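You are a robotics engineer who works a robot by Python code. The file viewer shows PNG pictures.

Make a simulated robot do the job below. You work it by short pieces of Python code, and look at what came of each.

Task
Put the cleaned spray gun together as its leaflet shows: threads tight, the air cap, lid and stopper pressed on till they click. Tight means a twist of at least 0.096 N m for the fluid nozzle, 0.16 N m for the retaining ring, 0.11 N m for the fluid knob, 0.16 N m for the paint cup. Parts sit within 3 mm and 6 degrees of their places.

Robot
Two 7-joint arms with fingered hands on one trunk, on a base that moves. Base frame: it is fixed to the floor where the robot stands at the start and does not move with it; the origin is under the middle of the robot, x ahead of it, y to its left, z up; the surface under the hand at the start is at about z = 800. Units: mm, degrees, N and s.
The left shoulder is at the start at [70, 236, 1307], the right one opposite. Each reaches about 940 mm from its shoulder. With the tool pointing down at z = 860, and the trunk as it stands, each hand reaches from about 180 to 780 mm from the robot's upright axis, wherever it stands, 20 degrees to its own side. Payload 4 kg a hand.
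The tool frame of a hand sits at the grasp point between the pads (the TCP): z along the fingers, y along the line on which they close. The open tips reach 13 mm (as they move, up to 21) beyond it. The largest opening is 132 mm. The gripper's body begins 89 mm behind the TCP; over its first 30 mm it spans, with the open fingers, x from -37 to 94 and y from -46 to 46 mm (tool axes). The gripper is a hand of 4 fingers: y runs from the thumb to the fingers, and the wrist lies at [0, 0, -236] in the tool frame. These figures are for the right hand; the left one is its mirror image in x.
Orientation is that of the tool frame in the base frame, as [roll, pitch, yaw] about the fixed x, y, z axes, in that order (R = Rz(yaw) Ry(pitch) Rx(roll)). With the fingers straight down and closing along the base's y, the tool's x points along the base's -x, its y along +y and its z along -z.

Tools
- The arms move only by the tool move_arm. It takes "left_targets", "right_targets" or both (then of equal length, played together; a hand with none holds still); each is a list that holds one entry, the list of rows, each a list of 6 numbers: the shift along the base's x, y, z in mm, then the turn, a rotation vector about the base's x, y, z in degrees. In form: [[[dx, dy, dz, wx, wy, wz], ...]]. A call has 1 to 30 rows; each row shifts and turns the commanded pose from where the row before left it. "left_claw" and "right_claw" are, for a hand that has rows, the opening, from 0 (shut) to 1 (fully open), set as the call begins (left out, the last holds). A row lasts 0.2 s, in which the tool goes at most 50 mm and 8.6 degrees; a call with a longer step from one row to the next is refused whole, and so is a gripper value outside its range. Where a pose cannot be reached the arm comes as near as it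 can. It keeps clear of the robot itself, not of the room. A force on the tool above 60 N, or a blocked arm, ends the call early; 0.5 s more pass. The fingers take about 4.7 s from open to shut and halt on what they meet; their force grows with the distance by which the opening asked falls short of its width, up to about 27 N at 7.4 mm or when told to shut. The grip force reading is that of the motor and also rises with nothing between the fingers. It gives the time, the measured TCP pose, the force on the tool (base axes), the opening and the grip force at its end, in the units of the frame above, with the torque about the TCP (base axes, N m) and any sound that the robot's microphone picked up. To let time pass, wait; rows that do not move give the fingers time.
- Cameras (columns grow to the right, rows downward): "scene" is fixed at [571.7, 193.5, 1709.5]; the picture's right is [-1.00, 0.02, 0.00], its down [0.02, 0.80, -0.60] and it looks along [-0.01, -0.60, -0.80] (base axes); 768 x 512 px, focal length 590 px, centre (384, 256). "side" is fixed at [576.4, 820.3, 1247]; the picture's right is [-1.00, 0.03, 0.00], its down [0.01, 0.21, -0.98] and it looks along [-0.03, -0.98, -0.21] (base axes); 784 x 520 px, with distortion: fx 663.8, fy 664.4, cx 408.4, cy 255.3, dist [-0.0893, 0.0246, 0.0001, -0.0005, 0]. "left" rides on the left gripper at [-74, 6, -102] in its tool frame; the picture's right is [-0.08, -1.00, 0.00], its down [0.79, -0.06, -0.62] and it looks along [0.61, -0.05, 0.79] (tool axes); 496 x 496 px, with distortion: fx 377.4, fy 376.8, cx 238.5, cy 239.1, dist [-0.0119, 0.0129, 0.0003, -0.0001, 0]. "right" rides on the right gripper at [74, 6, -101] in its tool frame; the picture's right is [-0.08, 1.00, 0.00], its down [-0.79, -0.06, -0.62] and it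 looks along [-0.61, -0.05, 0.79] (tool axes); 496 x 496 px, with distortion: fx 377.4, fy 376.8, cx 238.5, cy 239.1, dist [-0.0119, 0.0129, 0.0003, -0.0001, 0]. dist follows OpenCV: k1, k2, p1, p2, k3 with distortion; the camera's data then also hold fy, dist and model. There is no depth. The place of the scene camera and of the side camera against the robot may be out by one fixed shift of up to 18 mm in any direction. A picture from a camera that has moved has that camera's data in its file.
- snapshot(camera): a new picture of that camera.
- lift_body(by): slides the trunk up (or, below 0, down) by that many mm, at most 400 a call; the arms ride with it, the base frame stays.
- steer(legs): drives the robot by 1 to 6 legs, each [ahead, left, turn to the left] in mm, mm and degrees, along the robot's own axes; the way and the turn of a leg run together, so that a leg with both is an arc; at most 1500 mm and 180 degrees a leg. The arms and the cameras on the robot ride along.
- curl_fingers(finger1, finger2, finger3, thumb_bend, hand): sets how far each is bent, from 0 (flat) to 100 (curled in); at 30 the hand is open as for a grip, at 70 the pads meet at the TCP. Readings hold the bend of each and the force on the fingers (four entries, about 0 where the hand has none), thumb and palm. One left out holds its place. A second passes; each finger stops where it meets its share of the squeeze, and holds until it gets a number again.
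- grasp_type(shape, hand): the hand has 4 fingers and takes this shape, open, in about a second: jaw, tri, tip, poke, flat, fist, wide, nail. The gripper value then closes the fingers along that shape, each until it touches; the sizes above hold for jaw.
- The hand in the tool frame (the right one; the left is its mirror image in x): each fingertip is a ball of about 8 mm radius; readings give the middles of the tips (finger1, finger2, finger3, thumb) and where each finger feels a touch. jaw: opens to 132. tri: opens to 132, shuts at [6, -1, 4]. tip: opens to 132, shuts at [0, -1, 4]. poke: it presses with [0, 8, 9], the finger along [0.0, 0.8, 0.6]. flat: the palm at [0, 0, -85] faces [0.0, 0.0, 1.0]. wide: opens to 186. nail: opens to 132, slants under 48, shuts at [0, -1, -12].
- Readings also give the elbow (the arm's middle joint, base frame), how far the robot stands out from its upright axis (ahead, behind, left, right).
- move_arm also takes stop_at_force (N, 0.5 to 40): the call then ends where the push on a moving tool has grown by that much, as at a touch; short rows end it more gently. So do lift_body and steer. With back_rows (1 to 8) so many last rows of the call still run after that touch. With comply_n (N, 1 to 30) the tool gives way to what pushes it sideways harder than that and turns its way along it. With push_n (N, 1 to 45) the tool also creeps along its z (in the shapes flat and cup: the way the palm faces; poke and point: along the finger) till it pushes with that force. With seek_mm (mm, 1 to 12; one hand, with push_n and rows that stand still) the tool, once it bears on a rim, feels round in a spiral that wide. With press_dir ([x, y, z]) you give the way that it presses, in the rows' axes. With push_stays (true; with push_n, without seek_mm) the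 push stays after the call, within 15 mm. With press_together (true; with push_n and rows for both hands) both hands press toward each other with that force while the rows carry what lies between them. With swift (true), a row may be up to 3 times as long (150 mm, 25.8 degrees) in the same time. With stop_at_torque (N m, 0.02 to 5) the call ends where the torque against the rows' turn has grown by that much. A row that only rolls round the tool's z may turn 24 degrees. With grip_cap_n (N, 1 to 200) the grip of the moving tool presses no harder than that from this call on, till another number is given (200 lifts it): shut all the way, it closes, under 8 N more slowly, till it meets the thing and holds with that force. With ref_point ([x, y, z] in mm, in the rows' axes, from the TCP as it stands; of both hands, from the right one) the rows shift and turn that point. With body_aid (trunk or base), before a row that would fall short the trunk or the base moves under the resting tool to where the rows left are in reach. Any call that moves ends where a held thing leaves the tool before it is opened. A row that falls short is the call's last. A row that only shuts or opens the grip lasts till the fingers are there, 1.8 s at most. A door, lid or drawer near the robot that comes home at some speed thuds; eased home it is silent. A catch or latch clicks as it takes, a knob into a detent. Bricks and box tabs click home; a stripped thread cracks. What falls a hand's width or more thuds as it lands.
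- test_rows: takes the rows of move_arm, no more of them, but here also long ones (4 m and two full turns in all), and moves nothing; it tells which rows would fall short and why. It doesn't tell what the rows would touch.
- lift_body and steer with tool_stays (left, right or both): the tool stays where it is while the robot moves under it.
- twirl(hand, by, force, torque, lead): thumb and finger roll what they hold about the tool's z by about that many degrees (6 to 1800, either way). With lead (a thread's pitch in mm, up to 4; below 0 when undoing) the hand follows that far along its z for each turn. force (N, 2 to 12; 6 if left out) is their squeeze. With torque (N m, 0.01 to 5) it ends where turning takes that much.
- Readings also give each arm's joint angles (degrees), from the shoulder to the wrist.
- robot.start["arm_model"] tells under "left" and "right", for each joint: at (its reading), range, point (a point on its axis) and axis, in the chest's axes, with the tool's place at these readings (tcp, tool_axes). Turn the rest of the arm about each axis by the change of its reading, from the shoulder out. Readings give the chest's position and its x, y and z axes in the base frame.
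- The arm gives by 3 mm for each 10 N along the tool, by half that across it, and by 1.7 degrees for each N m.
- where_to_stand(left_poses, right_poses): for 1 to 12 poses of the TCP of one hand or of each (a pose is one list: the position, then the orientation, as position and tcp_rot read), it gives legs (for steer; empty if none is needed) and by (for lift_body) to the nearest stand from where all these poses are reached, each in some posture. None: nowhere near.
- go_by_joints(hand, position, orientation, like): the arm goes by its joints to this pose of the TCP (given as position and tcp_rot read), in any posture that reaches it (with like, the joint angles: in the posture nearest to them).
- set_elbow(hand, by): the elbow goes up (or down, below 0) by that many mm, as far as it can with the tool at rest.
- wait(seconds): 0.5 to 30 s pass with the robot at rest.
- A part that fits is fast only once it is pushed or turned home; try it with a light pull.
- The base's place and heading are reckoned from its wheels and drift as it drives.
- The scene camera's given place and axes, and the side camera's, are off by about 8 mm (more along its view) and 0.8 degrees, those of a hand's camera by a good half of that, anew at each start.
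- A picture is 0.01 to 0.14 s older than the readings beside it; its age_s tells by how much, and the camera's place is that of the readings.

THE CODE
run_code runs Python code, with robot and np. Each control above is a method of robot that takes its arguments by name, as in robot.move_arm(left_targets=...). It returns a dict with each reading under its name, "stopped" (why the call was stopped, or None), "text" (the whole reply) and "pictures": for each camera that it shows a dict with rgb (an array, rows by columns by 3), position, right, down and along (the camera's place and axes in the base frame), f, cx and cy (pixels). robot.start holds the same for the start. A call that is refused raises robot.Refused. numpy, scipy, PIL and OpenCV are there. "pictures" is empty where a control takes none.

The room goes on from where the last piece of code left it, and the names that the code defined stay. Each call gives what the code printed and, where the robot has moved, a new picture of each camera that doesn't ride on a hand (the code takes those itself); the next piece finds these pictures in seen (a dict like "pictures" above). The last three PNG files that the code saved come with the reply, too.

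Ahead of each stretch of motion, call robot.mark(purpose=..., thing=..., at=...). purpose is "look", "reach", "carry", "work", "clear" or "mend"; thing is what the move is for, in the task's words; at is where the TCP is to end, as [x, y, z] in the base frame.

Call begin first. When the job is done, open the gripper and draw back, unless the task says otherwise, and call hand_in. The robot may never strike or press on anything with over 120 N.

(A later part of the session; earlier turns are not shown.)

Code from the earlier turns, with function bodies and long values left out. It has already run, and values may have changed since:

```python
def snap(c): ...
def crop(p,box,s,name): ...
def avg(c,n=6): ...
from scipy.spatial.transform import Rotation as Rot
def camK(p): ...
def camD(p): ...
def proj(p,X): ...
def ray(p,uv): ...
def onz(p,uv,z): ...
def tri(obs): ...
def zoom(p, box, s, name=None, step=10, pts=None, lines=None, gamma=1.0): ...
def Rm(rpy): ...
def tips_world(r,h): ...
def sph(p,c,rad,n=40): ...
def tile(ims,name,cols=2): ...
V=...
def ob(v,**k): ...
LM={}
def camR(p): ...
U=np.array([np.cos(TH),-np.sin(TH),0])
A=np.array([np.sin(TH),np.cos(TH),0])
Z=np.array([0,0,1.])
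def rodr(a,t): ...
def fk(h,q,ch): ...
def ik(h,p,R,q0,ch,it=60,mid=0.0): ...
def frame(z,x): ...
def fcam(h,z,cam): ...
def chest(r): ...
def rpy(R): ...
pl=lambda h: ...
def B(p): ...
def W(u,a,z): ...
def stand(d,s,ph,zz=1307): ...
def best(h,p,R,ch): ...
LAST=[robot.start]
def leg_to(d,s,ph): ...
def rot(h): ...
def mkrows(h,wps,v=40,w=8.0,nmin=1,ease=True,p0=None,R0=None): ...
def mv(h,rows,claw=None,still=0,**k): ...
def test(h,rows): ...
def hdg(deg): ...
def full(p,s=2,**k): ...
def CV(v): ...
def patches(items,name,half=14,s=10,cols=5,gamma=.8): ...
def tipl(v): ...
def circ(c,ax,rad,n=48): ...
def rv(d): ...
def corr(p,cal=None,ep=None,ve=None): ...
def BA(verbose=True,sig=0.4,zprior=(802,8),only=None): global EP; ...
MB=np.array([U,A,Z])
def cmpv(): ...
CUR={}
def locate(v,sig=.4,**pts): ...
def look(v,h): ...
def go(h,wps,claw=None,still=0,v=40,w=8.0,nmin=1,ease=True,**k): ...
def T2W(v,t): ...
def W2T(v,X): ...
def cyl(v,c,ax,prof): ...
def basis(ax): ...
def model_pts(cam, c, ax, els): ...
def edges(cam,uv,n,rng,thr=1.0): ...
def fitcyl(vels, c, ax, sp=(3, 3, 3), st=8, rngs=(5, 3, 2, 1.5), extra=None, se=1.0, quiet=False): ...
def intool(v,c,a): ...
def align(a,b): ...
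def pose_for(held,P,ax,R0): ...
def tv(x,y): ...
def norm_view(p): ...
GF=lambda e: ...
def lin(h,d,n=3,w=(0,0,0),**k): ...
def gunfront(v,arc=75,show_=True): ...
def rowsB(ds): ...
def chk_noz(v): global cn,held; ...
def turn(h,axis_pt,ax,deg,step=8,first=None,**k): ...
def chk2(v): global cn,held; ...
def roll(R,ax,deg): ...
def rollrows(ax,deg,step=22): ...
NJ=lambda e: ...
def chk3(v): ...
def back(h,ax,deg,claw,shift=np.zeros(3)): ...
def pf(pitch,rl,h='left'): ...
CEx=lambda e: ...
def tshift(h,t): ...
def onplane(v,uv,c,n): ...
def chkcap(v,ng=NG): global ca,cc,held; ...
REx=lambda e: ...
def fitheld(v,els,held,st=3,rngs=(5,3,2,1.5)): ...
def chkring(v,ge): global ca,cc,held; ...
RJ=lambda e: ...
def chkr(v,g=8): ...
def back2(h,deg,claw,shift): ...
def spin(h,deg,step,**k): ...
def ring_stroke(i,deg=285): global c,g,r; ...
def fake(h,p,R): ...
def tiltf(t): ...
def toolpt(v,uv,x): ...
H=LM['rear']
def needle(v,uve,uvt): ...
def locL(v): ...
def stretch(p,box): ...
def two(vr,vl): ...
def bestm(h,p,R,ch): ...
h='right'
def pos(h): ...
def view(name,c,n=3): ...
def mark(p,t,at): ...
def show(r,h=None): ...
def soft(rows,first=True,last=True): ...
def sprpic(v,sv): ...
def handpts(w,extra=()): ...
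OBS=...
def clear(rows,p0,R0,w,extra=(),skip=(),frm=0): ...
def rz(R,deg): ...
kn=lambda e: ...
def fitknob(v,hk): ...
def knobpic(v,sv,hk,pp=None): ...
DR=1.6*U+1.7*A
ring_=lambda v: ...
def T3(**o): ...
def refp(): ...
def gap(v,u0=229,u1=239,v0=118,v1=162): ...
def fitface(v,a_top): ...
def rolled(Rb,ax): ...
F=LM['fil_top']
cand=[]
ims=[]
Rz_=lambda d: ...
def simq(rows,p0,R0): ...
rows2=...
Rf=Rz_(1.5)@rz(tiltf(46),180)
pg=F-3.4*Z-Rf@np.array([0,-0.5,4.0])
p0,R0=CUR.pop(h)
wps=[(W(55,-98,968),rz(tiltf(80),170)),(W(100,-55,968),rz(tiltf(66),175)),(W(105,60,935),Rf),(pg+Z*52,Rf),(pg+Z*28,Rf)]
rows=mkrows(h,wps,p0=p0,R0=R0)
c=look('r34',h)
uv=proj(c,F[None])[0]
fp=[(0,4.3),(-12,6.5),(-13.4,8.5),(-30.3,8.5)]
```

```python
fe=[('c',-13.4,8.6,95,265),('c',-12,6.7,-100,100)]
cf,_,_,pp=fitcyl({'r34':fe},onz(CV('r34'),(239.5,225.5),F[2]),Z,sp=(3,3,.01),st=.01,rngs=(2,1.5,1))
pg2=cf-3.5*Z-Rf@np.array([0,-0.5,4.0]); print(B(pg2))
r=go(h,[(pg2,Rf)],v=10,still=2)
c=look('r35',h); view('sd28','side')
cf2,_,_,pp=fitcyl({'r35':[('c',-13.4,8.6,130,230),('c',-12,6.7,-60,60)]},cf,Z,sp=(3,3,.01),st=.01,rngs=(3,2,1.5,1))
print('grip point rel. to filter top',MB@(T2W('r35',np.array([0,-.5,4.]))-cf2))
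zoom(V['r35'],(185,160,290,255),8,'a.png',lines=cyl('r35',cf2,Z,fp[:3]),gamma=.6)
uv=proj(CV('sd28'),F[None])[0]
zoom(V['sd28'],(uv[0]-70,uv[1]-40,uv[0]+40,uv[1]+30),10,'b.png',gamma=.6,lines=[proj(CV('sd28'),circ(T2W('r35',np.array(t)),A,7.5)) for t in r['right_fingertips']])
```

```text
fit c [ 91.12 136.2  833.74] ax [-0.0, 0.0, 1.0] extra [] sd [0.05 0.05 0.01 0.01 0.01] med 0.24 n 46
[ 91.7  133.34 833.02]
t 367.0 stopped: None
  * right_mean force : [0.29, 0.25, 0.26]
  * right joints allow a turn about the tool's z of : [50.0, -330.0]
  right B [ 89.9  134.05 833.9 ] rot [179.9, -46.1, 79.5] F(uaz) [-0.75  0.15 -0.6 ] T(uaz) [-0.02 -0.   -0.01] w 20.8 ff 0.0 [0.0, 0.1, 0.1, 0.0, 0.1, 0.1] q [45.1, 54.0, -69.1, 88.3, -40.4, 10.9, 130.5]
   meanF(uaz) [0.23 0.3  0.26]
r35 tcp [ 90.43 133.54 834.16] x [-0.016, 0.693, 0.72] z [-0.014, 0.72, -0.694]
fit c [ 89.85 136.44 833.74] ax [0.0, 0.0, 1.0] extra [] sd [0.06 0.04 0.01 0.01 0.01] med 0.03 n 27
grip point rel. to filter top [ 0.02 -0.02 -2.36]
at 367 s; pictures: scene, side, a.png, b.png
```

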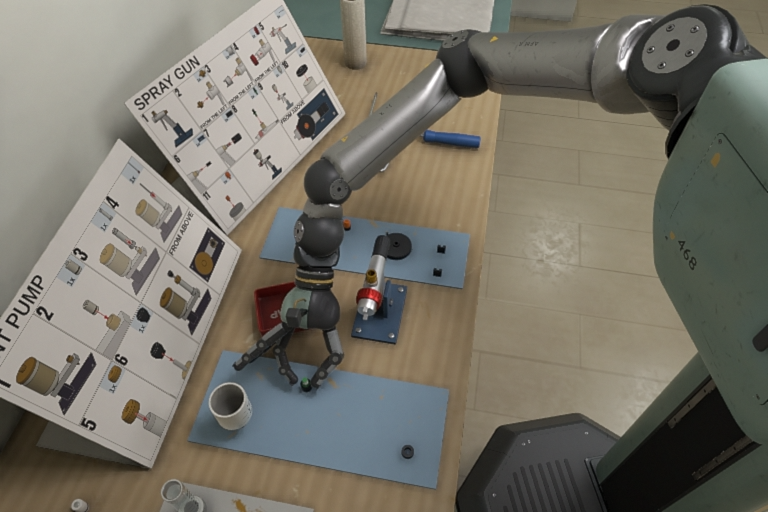

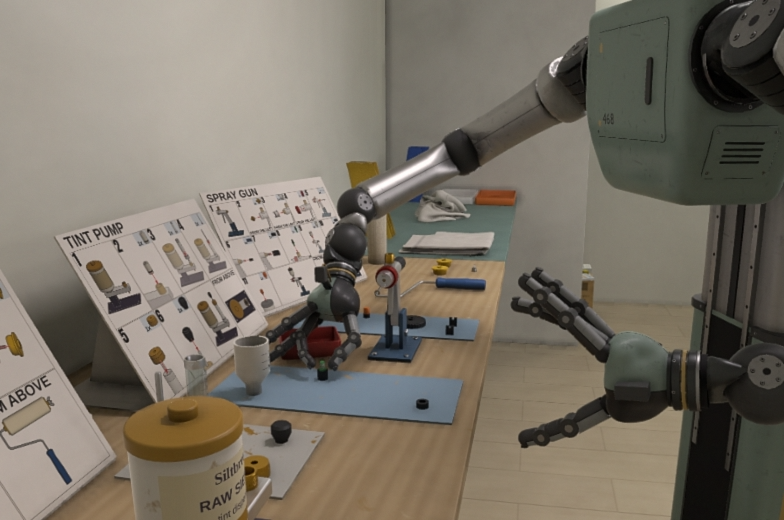

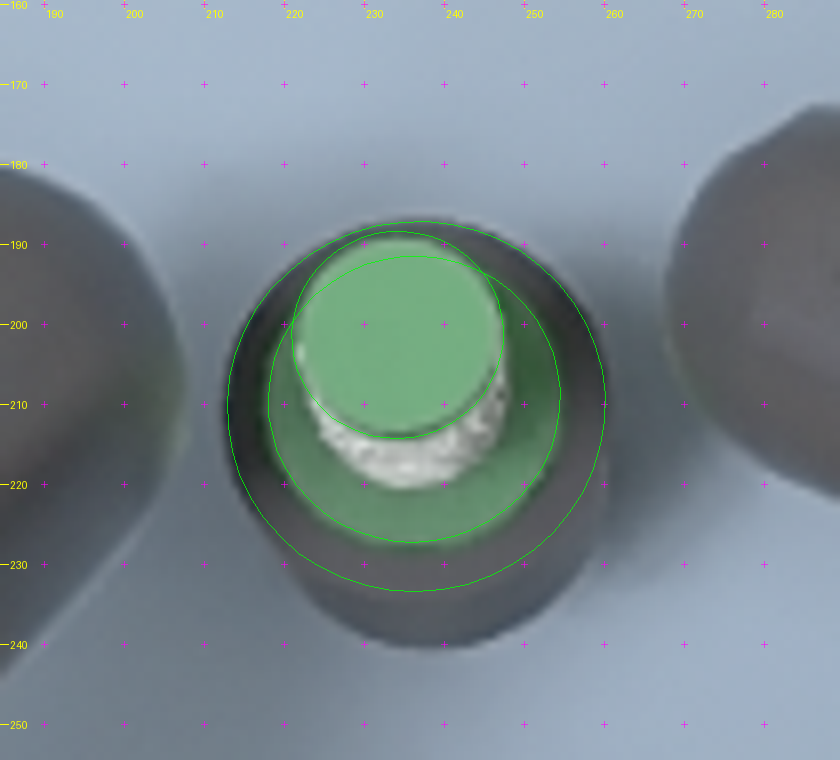

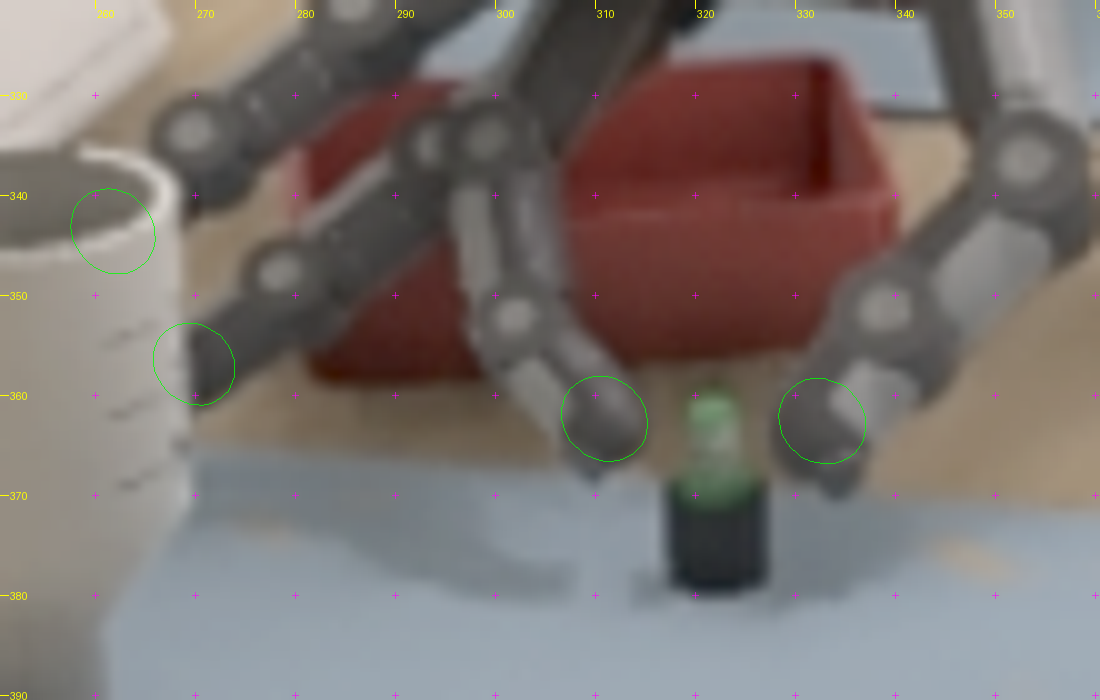

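```python
CUR.pop(h,None)
r=mv(h,rowsB([(0,0,-0.6)]),claw=0,still=4,grip_cap_n=8)
c=look('r36',h)
ok=r['right_touch'][1] is not None and r['right_touch'][3] is not None and r['right_gripper_width']<10
zoom(V['r36'],(185,160,290,255),8,'a.png',gamma=.6)
if ok:
    pin=LM['inlet']+13.4*Z-3.0*Z-Rf@np.array([0,-0.5,4.0])
    mark('carry','filter',pin)
    CUR.pop(h,None)
    r=mv(h,rowsB([(0,0,3),(0,0,6),(0,0,8),(0,0,8),(0,0,10)]))
    c=look('r37',h); view('sd29','side',6); view('sc29','scene',6)
    tile([zoom(V[v],(185,160,290,255),7,gamma=.6) for v in('r36','r37')],'a.png')
    g=T2W('r37',np.array([0,-.5,4.]))
    ims=[]
    for v in('sd29','sc29'):
        uv=proj(CV(v),g[None])[0]
        for L_ in (None,cyl(v,g+3*Z,Z,[(0,4),(-12,6.7),(-27,4.5)])): ims.append(zoom(V[v],(uv[0]-20,uv[1]-10,uv[0]+20,uv[1]+35),11,gamma=.6,lines=L_))
    tile(ims,'b.png',cols=4)
```

```text
t 369.3 stopped: None
  * right_mean force : [0.36, -0.09, -0.14]
  * right_touch : [None, [-1.0, 2.8, 3.1], None, [-1.2, -4.4, 2.5]]
  * right joints allow a turn about the tool's z of : [50.0, -330.0]
  right B [ 89.58 135.11 832.9 ] rot [179.9, -46.1, 79.5] F(uaz) [-0.91  0.42  0.2 ] T(uaz) [0.04 0.03 0.  ] w 6.1 ff 3.1 [0.0, 3.2, 0.0, 0.0, 3.1, 0.0] q [45.1, 54.0, -69.1, 88.3, -40.3, 10.8, 130.4]
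   meanF(uaz) [ 0.37 -0.01 -0.14]
r36 tcp [ 89.85 134.98 833.21] x [-0.017, 0.694, 0.72] z [-0.015, 0.72, -0.694]
t 370.8 stopped: None
  * right_touch : [None, [-0.7, 3.3, 3.7], None, [-1.1, -4.8, 2.8]]
  * right joints allow a turn about the tool's z of : [40.0, -330.0]
  right B [ 90.27 132.8  867.2 ] rot [180.0, -46.0, 79.8] F(uaz) [ 0.12 -0.08  0.8 ] T(uaz) [ 0.   -0.01  0.01] w 6.1 ff 3.2 [0.0, 3.2, 0.0, 0.0, 3.2, 0.0] q [48.2, 56.5, -69.1, 92.7, -42.5, 10.7, 133.9]
r37 tcp [ 90.23 133.61 867.58] x [-0.021, 0.695, 0.719] z [-0.021, 0.718, -0.695]
at 371 s; pictures: scene, side, a.png, b.png
```

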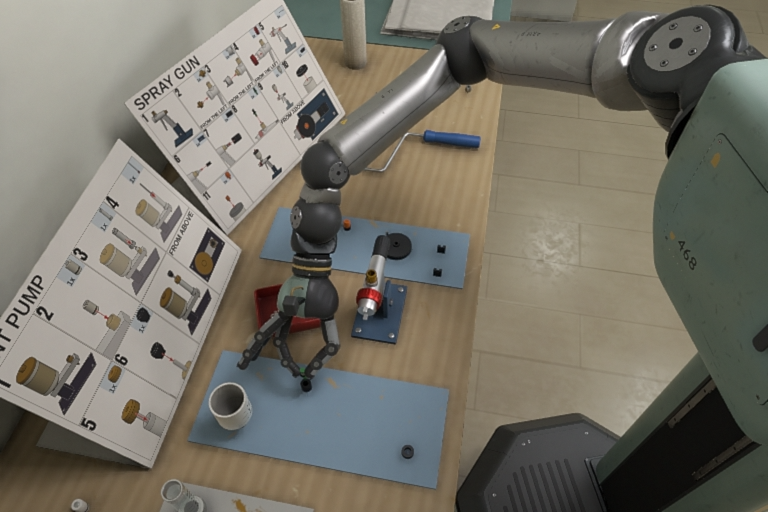

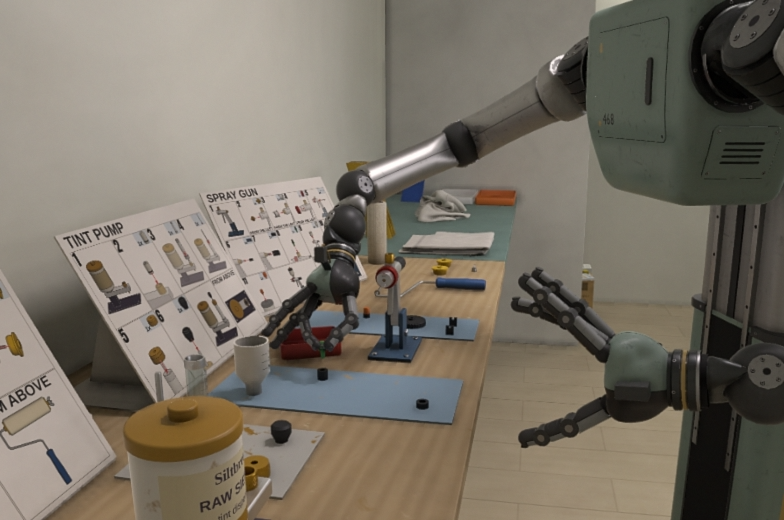

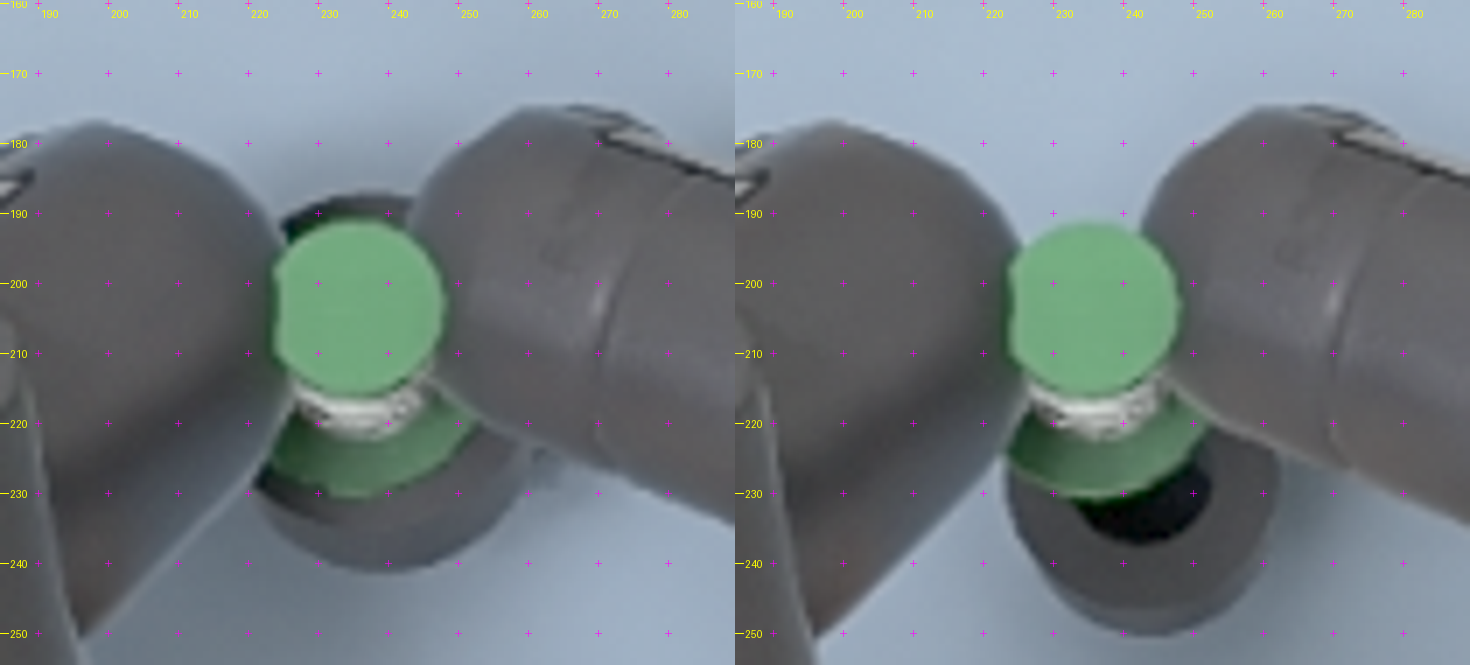

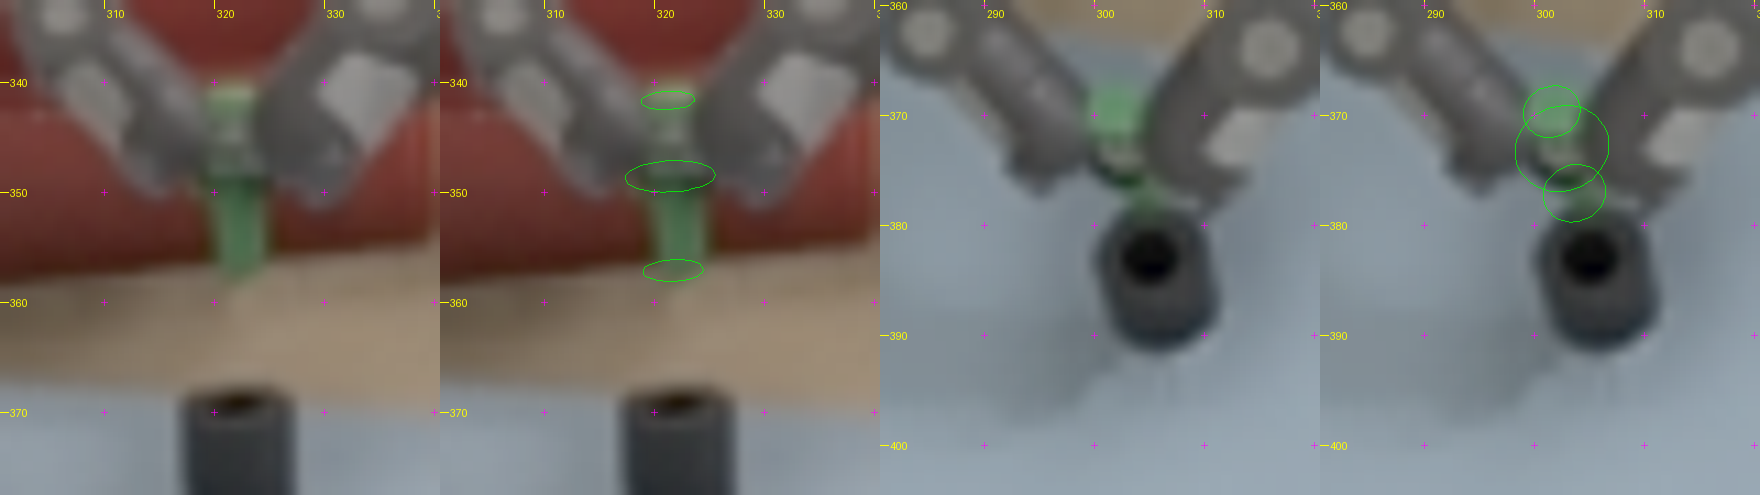

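```python
c=CV('r37'); g=T2W('r37',np.array([0,-.5,4.]))
ftop=W2T('r37',onz(c,(235.3,203.6),g[2]+3.3)); print(ftop)
IN=LM['inlet']
p1_=IN+33*Z-Rf@ftop
p0,R0=CUR.pop(h)
wps=[(W(90,130,975),Rf),(W(58,85,1042),Rf),(p1_+np.array([6,8,17])@MB,Rf),(p1_,Rf)]
rows=mkrows(h,wps,p0=p0,R0=R0,v=34)
tipt=ftop-24*(Z@Rf)
clear(rows,p0,R0,6,extra=[tuple(tipt)+(4,)],skip=('filter',))
r=mv(h,soft(rows,first=False),still=2)
c=look('r38',h); view('sd30','side',6); view('sc30','scene',6)
def filpic(v,sd,sc):
    ft=T2W(v,ftop); print('filter top rel inlet',MB@(ft-IN))
    LL=lambda vv:cyl(vv,ft,Z,[(0,4),(-12,6.7),(-27,3.5)])+cyl(vv,IN,Z,[(0,7.3),(-14.2,9.8)])
    tile([zoom(V[v],(175,100,300,290),6,lines=L_,gamma=.7) for L_ in (None,LL(v)+cyl(v,H,A,[(12,11.4),(40,11.4)]))],'a.png')
    ims=[]
    for vv in(sd,sc):
        uv=proj(CV(vv),IN[None])[0]
        for L_ in (None,LL(vv)): ims.append(zoom(V[vv],(uv[0]-18,uv[1]-28,uv[0]+18,uv[1]+15),12,gamma=.6,lines=L_))
    tile(ims,'b.png',cols=4)
filpic('r38','sd30','sc30')
```

```text
[ 1.69 -0.15  1.  ]
{'table': (40, 0, 12), 'gun': (27, 9, 20), 'ring': (21, 0, 8), 'inlet': (3, 9, 20), 'handle': (38, 0, 8), 'trig': (39, 0, 8), 'cup': (20, 0, 16)}
t 373.8 stopped: None
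  * right_mean force : [0.04, 0.05, -0.18]
  * right_touch : [None, [-1.4, 3.0, 4.2], None, [-1.1, -4.8, 2.8]]
  * right joints allow a turn about the tool's z of : [20.0, -320.0]
  right B [  -0.44   22.63 1028.9 ] rot [-179.6, -45.8, 79.2] F(uaz) [ 0.02 -0.1   0.5 ] T(uaz) [ 0.02 -0.01  0.02] w 5.3 ff 5.6 [0.0, 4.3, 0.0, 0.0, 4.3, 0.0] q [50.2, 89.7, -60.7, 126.0, -43.3, 19.8, 149.4]
   meanF(uaz) [ 0.03  0.06 -0.18]
r38 tcp [  -1.39   23.   1029.82] x [-0.013, 0.698, 0.716] z [-0.021, 0.716, -0.698]
filter top rel inlet [-0.88  1.69 34.45]
at 374 s; pictures: scene, side, a.png, b.png
```

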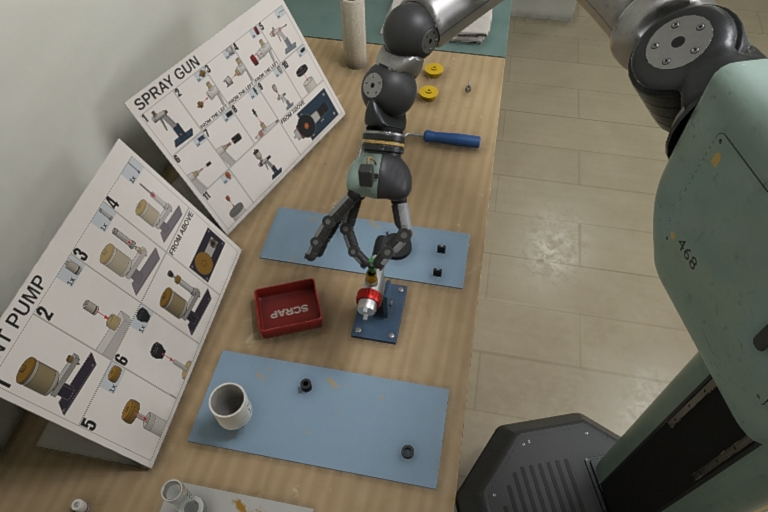

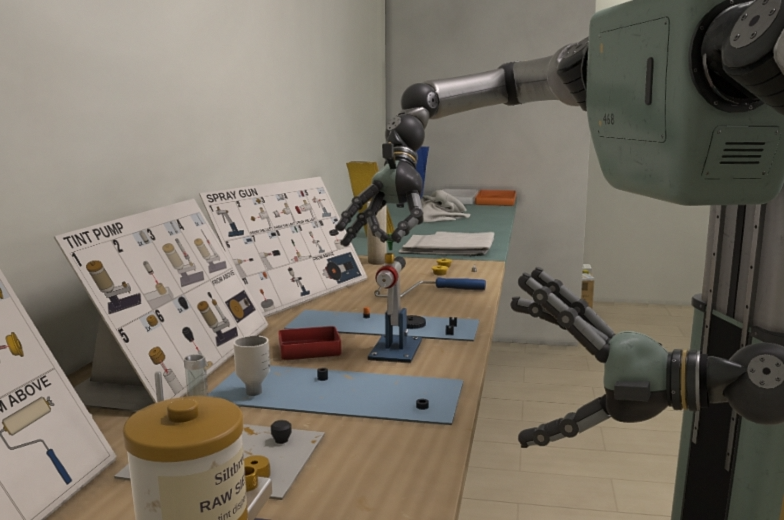

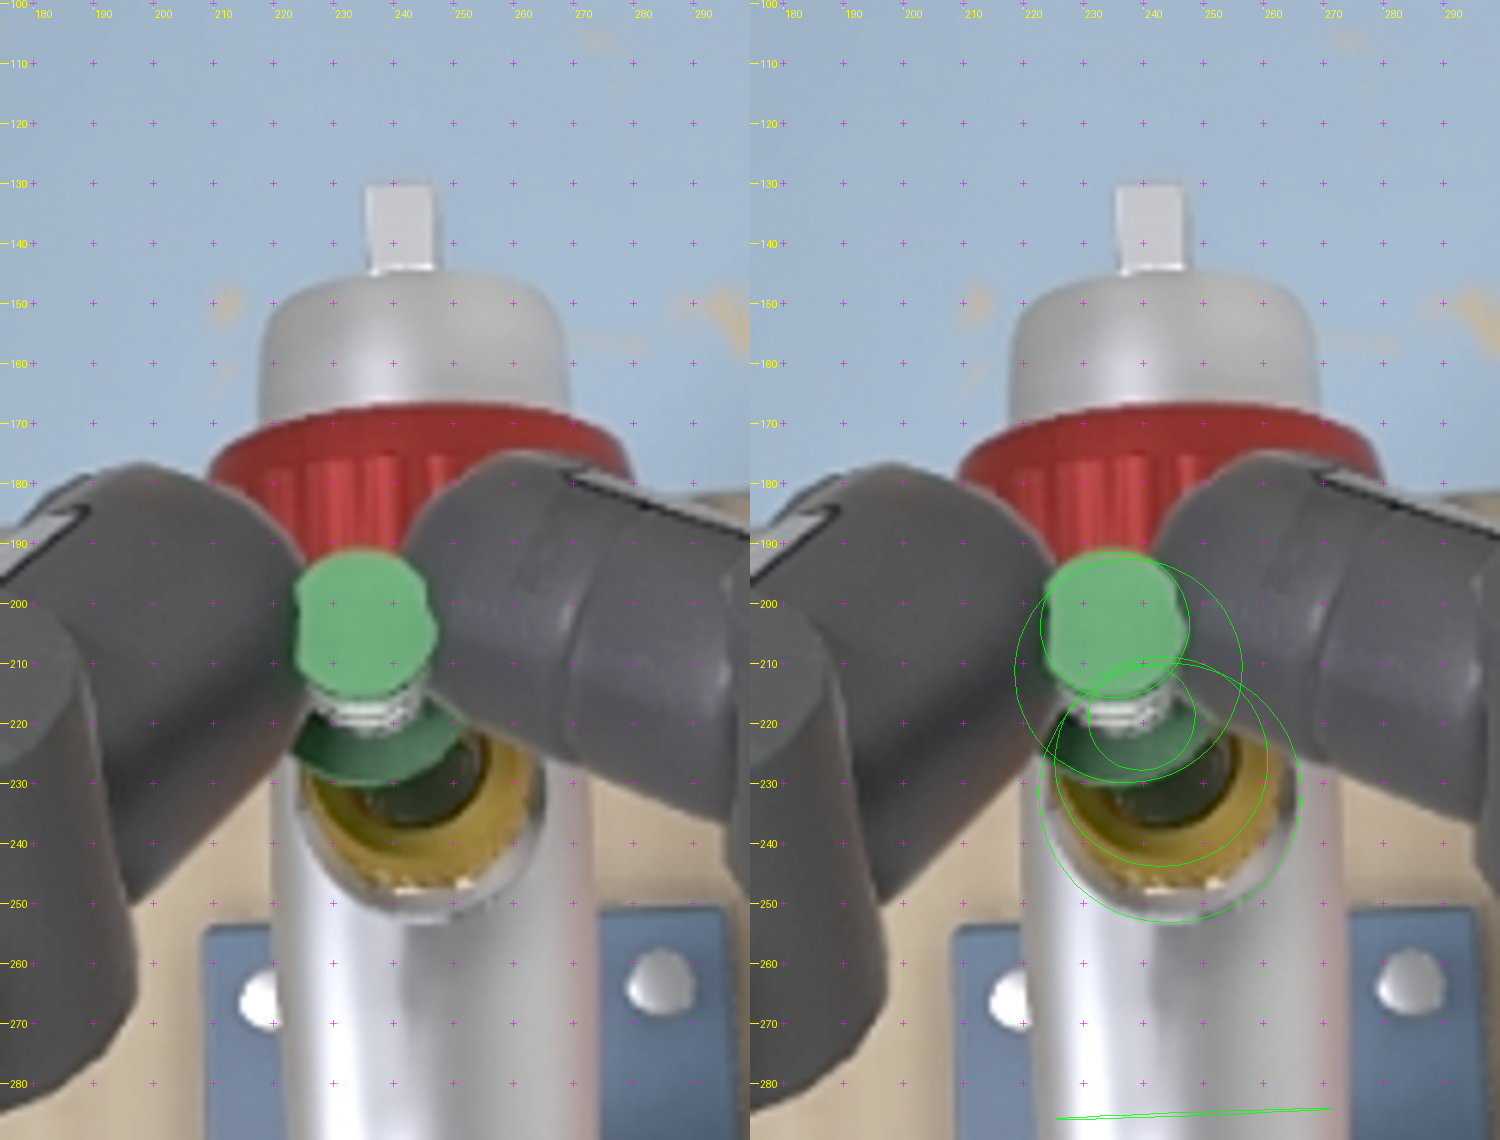

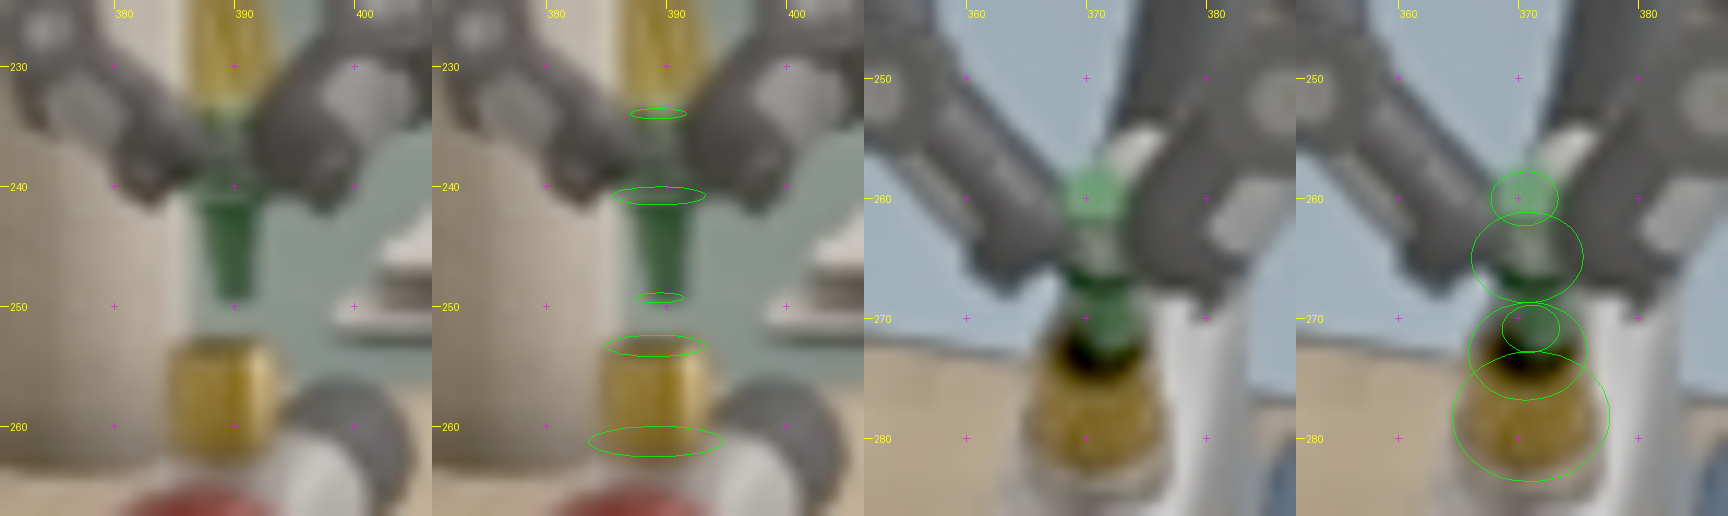

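```python
CUR.pop(h,None)
r=mv(h,rowsB([(1.0,-1.3,-2),(0,0,-4),(0,0,-4),(0,0,-4),(0,0,-3)]+[(0,0,-1.2)]*6),stop_at_force=2.5)
c=look('r39',h); view('sd31','side',6); view('sc31','scene',6)
filpic('r39','sd31','sc31')
```

```text
t 376.5 stopped: stopped in row 11 (right hand): the force on the tool changed by as much as was asked; the commanded pose now lies on the row's line, as far along as the tool got
  * right_touch : [None, [-1.0, 3.3, 3.8], None, [0.2, -4.7, 2.7]]
  * right joints allow a turn about the tool's z of : [20.0, -310.0]
  * stopped in row 11 (right hand) : the force on the tool changed by as much as was asked; the commanded pose now lies on the row's line, as far along as the tool got
  right B [   0.17   20.71 1008.8 ] rot [-179.6, -45.8, 79.2] F(uaz) [0.41 0.49 1.  ] T(uaz) [ 0.02  0.01 -0.03] w 5.2 ff 6.4 [0.0, 5.6, 0.1, 0.1, 5.3, 0.0] q [48.0, 88.8, -62.2, 124.5, -41.4, 18.7, 146.9]
r39 tcp [  -0.86   20.96 1008.63] x [-0.013, 0.697, 0.717] z [-0.02, 0.716, -0.697]
filter top rel inlet [-0.34 -0.35 13.26]
at 376 s; pictures: scene, side, a.png, b.png
```

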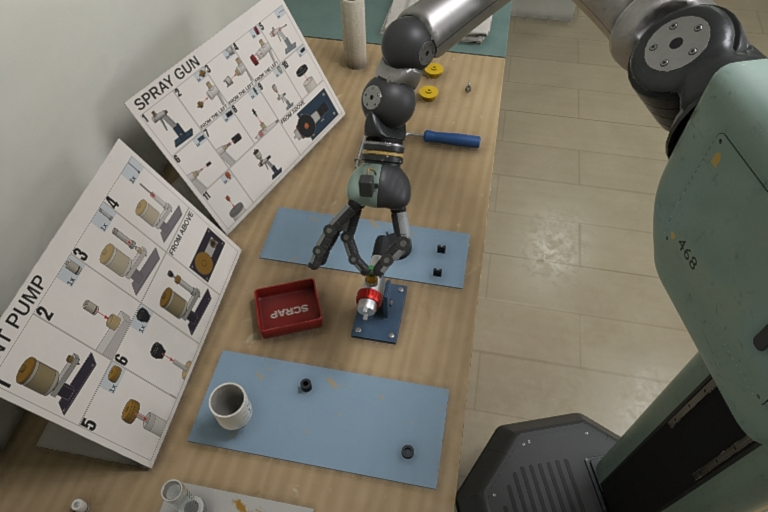

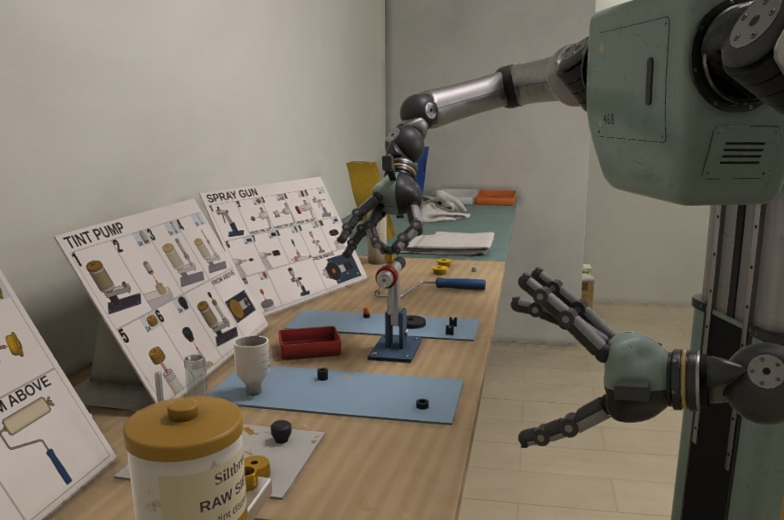

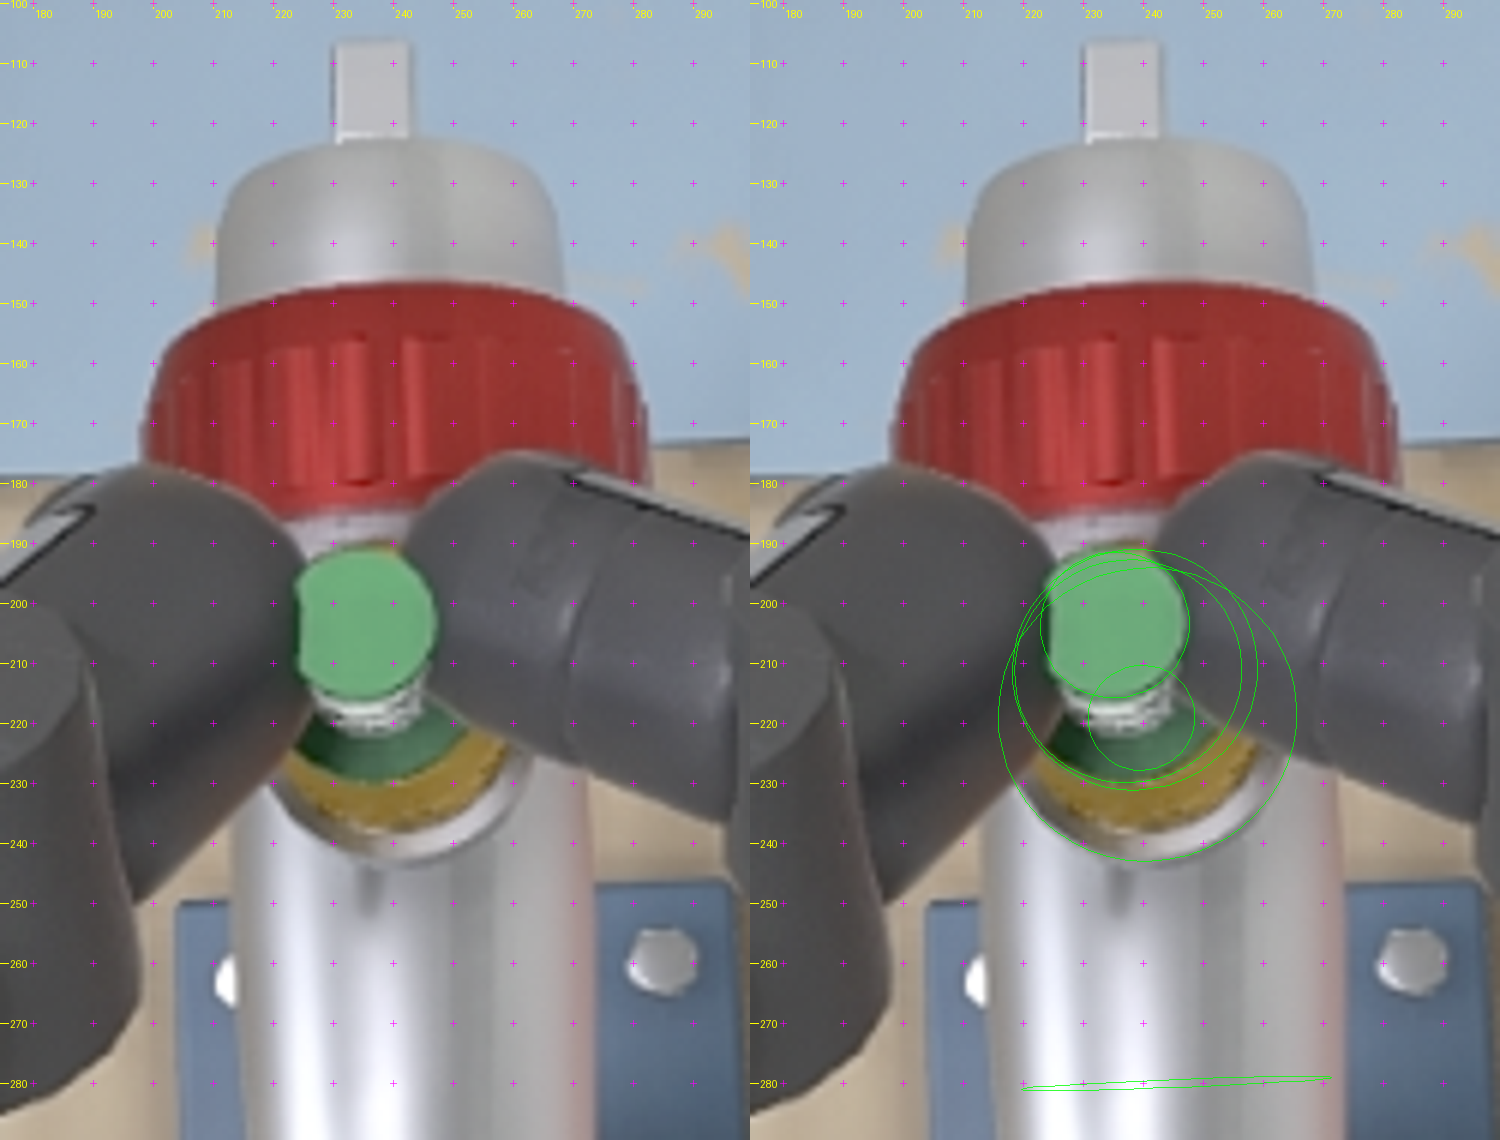

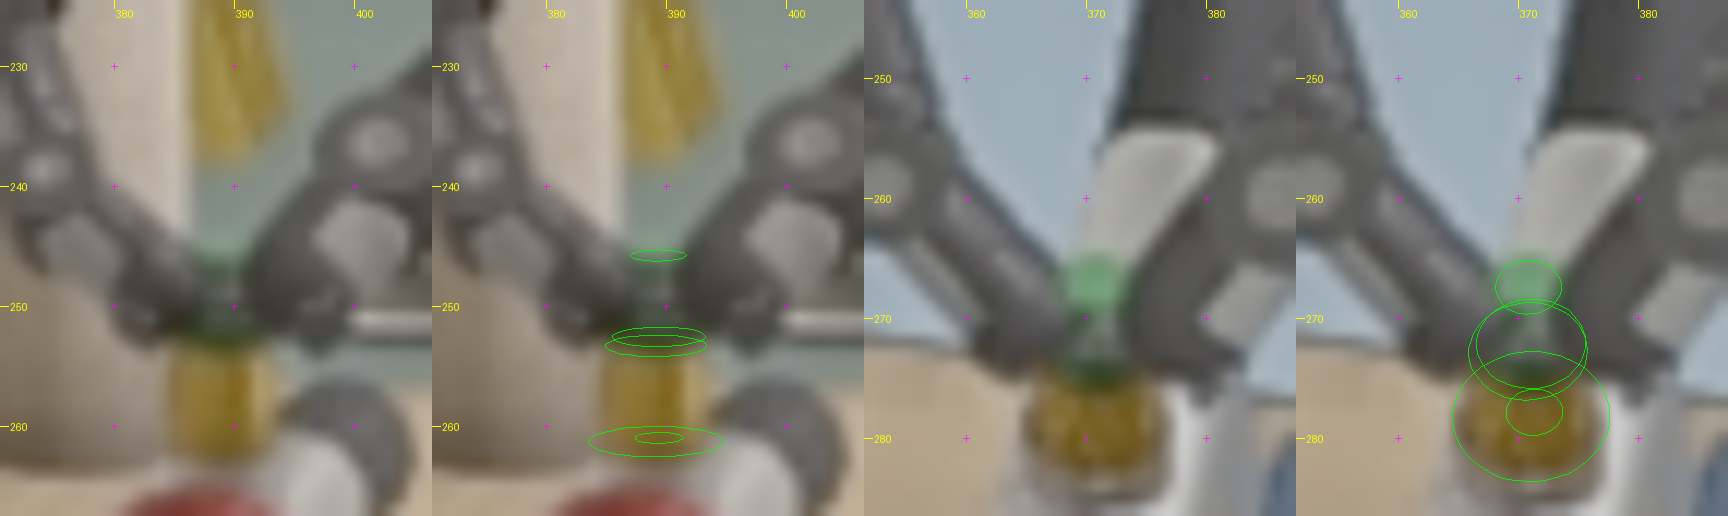

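```python
mark('clear','filter',pos(h)+28*Z)
CUR.pop(h,None)
r=mv(h,rowsB([(0,0,0),(0,0,9),(0,0,19)]),claw=22/132)
c=look('r40',h); view('sd32','side',6)
print(robot.start['arm_model']['right']['range'])
C=LM['cup_top']; Rc=fcam(h,-Z,-U-A); Rt1=fcam(h,-Z,U-0.6*A)
p0,R0=CUR[h]
wps=[(W(95,115,1030),rz(tiltf(20),108)),(C+Z*75,Rc),(C+Z*30,Rc)]
OBS['inlet']=(W(-.7,23,960),W(-.7,23,1001),10); OBS.pop('filter')
rows=mkrows(h,wps,p0=p0,R0=R0); clear(rows,p0,R0,50,skip=('cup',)); print(len(rows))
more=[(C-Z*10,Rc),(C+Z*50,Rc),(W(90,115,1085),fcam(h,-Z,-A)),(IN+Z*115,Rt1),(IN+Z*65,Rt1)]
rows2=mkrows(h,wps+more,p0=p0,R0=R0); simq(rows2,p0,R0)
test(h,mkrows(h,wps+more,p0=p0,R0=R0,v=400,w=16,ease=False)[:30])
uv=proj(CV('sd32'),IN[None])[0]
tile([zoom(V['r40'],(190,170,290,270),6,gamma=.7),zoom(V['sd32'],(uv[0]-25,uv[1]-25,uv[0]+25,uv[1]+25),12,gamma=.7)],'a.png')
```

```text
t 378.6 stopped: None
  * right joints allow a turn about the tool's z of : [20.0, -320.0]
  right B [   3.26   21.05 1035.5 ] rot [-179.6, -45.8, 79.3] F(uaz) [-0.2  -0.04 -0.2 ] T(uaz) [-0.   -0.03  0.  ] w 22.2 ff 0.0 [0.1, 0.1, 0.1, 0.1, 0.1, 0.0] q [50.2, 89.9, -59.5, 125.9, -44.1, 20.6, 149.8]
r40 tcp [   1.83   20.51 1035.86] x [-0.013, 0.698, 0.716] z [-0.02, 0.716, -0.698]
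[[-66.0, 170.0], [-23.0, 147.0], [-147.0, 147.0], [2.0, 144.0], [-84.0, 84.0], [-115.0, 115.0], [-172.0, 172.0]]
{'gun': (40, 4, 4), 'ring': (34, 4, 4), 'inlet': (8, 3, 4)}
20
[[51, 87, -58, 123, -48, 21, 146], [57, 77, -56, 118, -62, 18, 132], [63, 68, -58, 112, -73, 14, 119], [69, 60, -61, 107, -80, 9, 106], [76, 53, -67, 103, -83, 4, 93], [83, 46, -76, 95, -83, 4, 79], [90, 36, -86, 81, -83, 7, 61], [93, 24, -94, 65, -83, 10, 42], [93, 14, -101, 51, -82, 12, 23], [91, 9, -106, 46, -79, 12, 13], [86, 7, -109, 41, -74, 12, 12], [94, 11, -106, 52, -80, 12, 8], [102, 22, -106, 73, -83, 14, 2], [111, 31, -108, 91, -83, 18, -6], [115, 37, -109, 102, -83, 19, -18], [120, 44, -110, 112, -83, 20, -30], [124, 49, -112, 120, -83, 21, -43], [126, 51, -112, 124, -83, 22, -58], [120, 51, -115, 124, -79, 15, -58]] [120, 51, -115, 124, -79, 15, -58]
30 rows: every row is in reach
right fingertips at the last pose, as now bent (base frame): [[719.0, -192.0, 1080.0], [675.0, -247.0, 1034.0], [750.0, -223.0, 1066.0], [645.0, -271.0, 1023.0]]
at 379 s; pictures: scene, side, a.png
```

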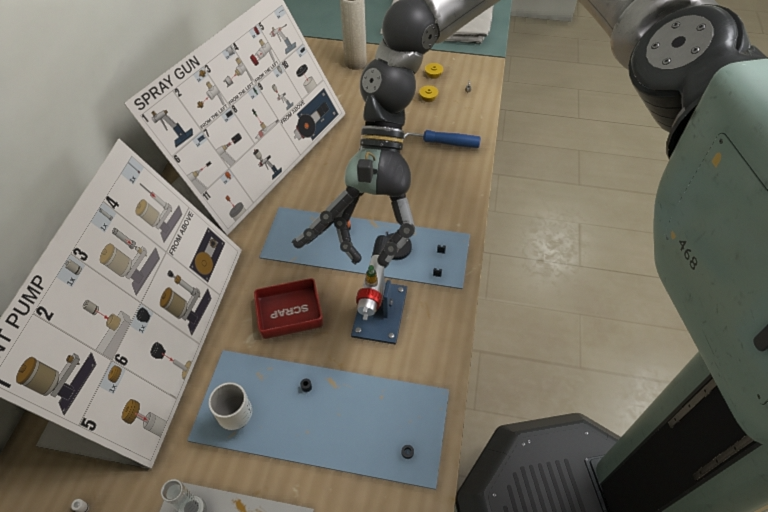

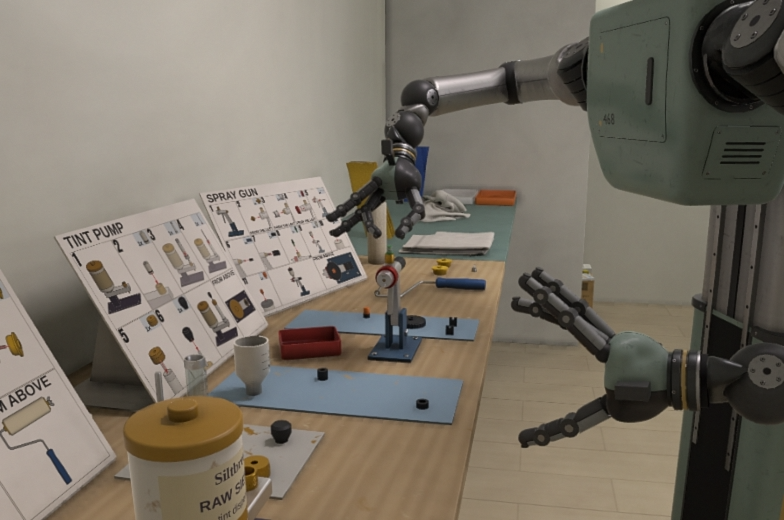

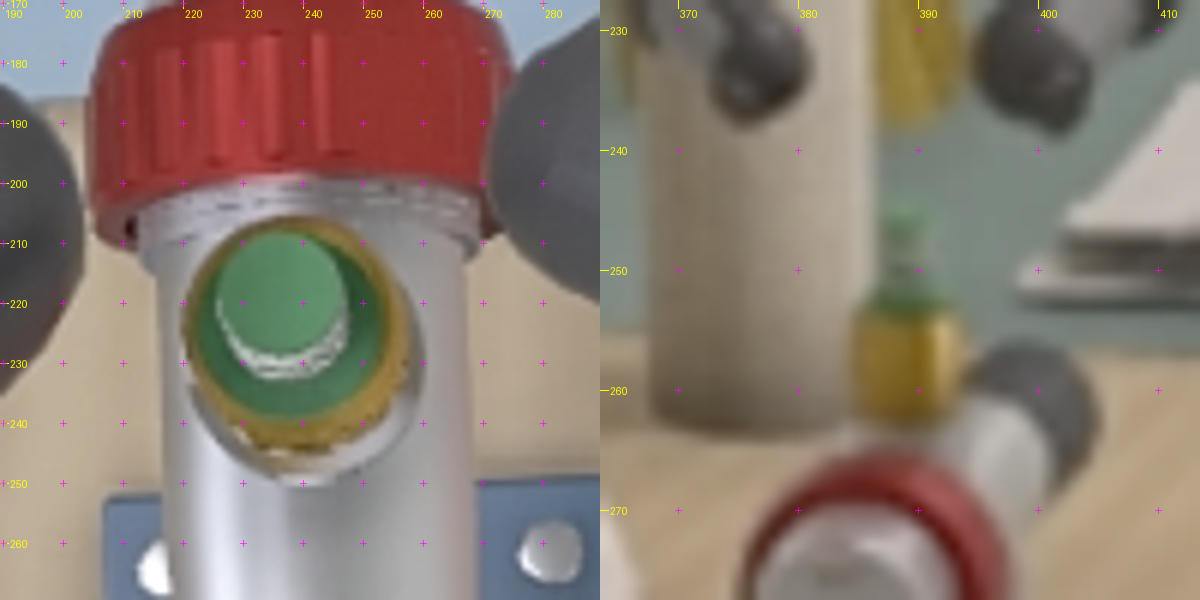

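```python
ch=chest(LAST[0]); print(ch)
Rd=fcam(h,-Z,-A)
for dz in (0,60,110):
    ch2=(ch[0]+Z*dz,)+tuple(ch[1:])
    for n,p in (('cup',C-10*Z),('top',IN+Z*70),('top2',IN+Z*125),('lid',LM['lid']),('stop',LM['stop'])):
        print(dz,n,best(h,p-DR,Rd,ch2))
```

```text
(array([ 119. , -124.8, 1306.9]), array([[ 0.99, -0.14,  0.  ],
       [ 0.14,  0.99,  0.  ],
       [-0.  ,  0.  ,  1.  ]]))
0 cup [  89.    6. -122.   45.  -65.   22.  -25.] e0 m19 el[ -22.   23. 1286.]
0 top [ 129.   48. -126.  125.  -72.   18.    2.] e0 m12 el[ -75. -247. 1451.]
0 top2 [ 138.   47. -127.  124.  -73.   26.    1.] e0 m11 el[ -97. -248. 1486.]
0 lid [  72.   79. -104.  111.  -61.  -14.  -41.] e0 m23 el[-151. -373. 1271.]
0 stop [  79.   71. -107.   88.  -62.   -3.  -52.] e0 m22 el[-111. -340. 1271.]
60 cup [  81.    1. -124.   33.  -62.   22.  -29.] e0 m22 el[ -39.   48. 1297.]
60 top [ 118.   49. -124.  124.  -70.    9.    1.] e0 m14 el[ -55. -243. 1470.]
60 top2 [ 128.   48. -126.  125.  -72.   17.    2.] e0 m12 el[ -73. -247. 1508.]
60 lid [  61.   74. -102.  103.  -53.  -16.  -45.] e0 m31 el[-138. -358. 1302.]
60 stop [  69.   66. -104.   81.  -55.   -3.  -55.] e0 m29 el[-101. -324. 1300.]
110 cup [  76.   -5. -142.   24.  -49.   35.  -20.] e0 m5 el[ -61.   71. 1310.]
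110 top [ 109.   49. -122.  121.  -69.    1.   -1.] e0 m15 el[ -42. -239. 1482.]
110 top2 [ 119.   49. -124.  124.  -70.    9.    1.] e0 m14 el[ -56. -243. 1524.]
110 lid [  54.   69. -100.   96.  -47.  -16.  -48.] e0 m37 el[-129. -343. 1324.]
110 stop [  62.   61. -103.   73.  -50.   -3.  -57.] e0 m34 el[ -94. -305. 1320.]
at 379 s; pictures: none, as the robot has not moved
```

```python
p0,R0=CUR.pop(h)
wps=[(W(95,115,1052),rz(tiltf(22),112)),(C+Z*80,rz(Rc,12)),(C+Z*32,Rc)]
rows=mkrows(h,wps,p0=p0,R0=R0); clear(rows,p0,R0,50,skip=('cup',)); test(h,rows)
mark('reach','paint cup',C-10*Z)
r=mv(h,soft(rows,first=False),claw=72/132,still=2)
c=look('r41',h)
cupe=lambda e:[('c',0,e[0],0,360),('c',0,e[1],100,260),('s',-45,-3,e[1],1),('s',-45,-3,e[1],-1)]
cc,_,ec,pp=fitcyl({'r41':[('c',0,24.75,0,360)]},C,Z,sp=(3,3,.01),st=.01,rngs=(3,2,1))
zoom(V['r41'],(120,50,350,270),5,'a.png',gamma=.9,pts=pp['r41'],lines=cyl('r41',cc,Z,[(0,26.7),(-50,26.7),(-85.8,11)]))
print(r['right_fingertips'])
```

```text
{'gun': (52, 2, 4), 'ring': (47, 3, 4), 'inlet': (18, 2, 4)}
19 rows: every row is in reach
right fingertips at the last pose, as now bent (base frame): [[722.0, -90.0, 930.0], [785.0, -144.0, 916.0], [760.0, -64.0, 931.0], [807.0, -178.0, 918.0]]
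t 383.9 stopped: None
  * right_mean force : [0.01, -0.17, -0.22]
  * right joints allow a turn about the tool's z of : [160.0, -210.0]
  right B [177.16 213.46 920.1 ] rot [-180.0, -0.4, -146.6] F(uaz) [ 0.38 -0.84  0.1 ] T(uaz) [0. 0. 0.] w 71.0 ff 0.0 [0.0, 0.1, 0.0, 0.1, 0.0, 0.0] q [94.8, 7.6, -122.2, 52.4, -67.1, 22.8, 23.0]
   meanF(uaz) [ 0.04 -0.16 -0.22]
r41 tcp [177.06 213.1  920.62] x [-0.704, -0.71, 0.007] z [-0.006, -0.005, -1.0]
fit c [179.85 211.87 889.2 ] ax [0.0, 0.0, 1.0] extra [] sd [0.07 0.07 0.01 0.01 0.01] med 0.48 n 45
[[22.7, 102.1, -11.9], [0.0, 43.5, 5.1], [-23.4, 99.8, -10.5], [0.1, -44.9, 3.7]]
at 384 s; pictures: scene, side, a.png
```

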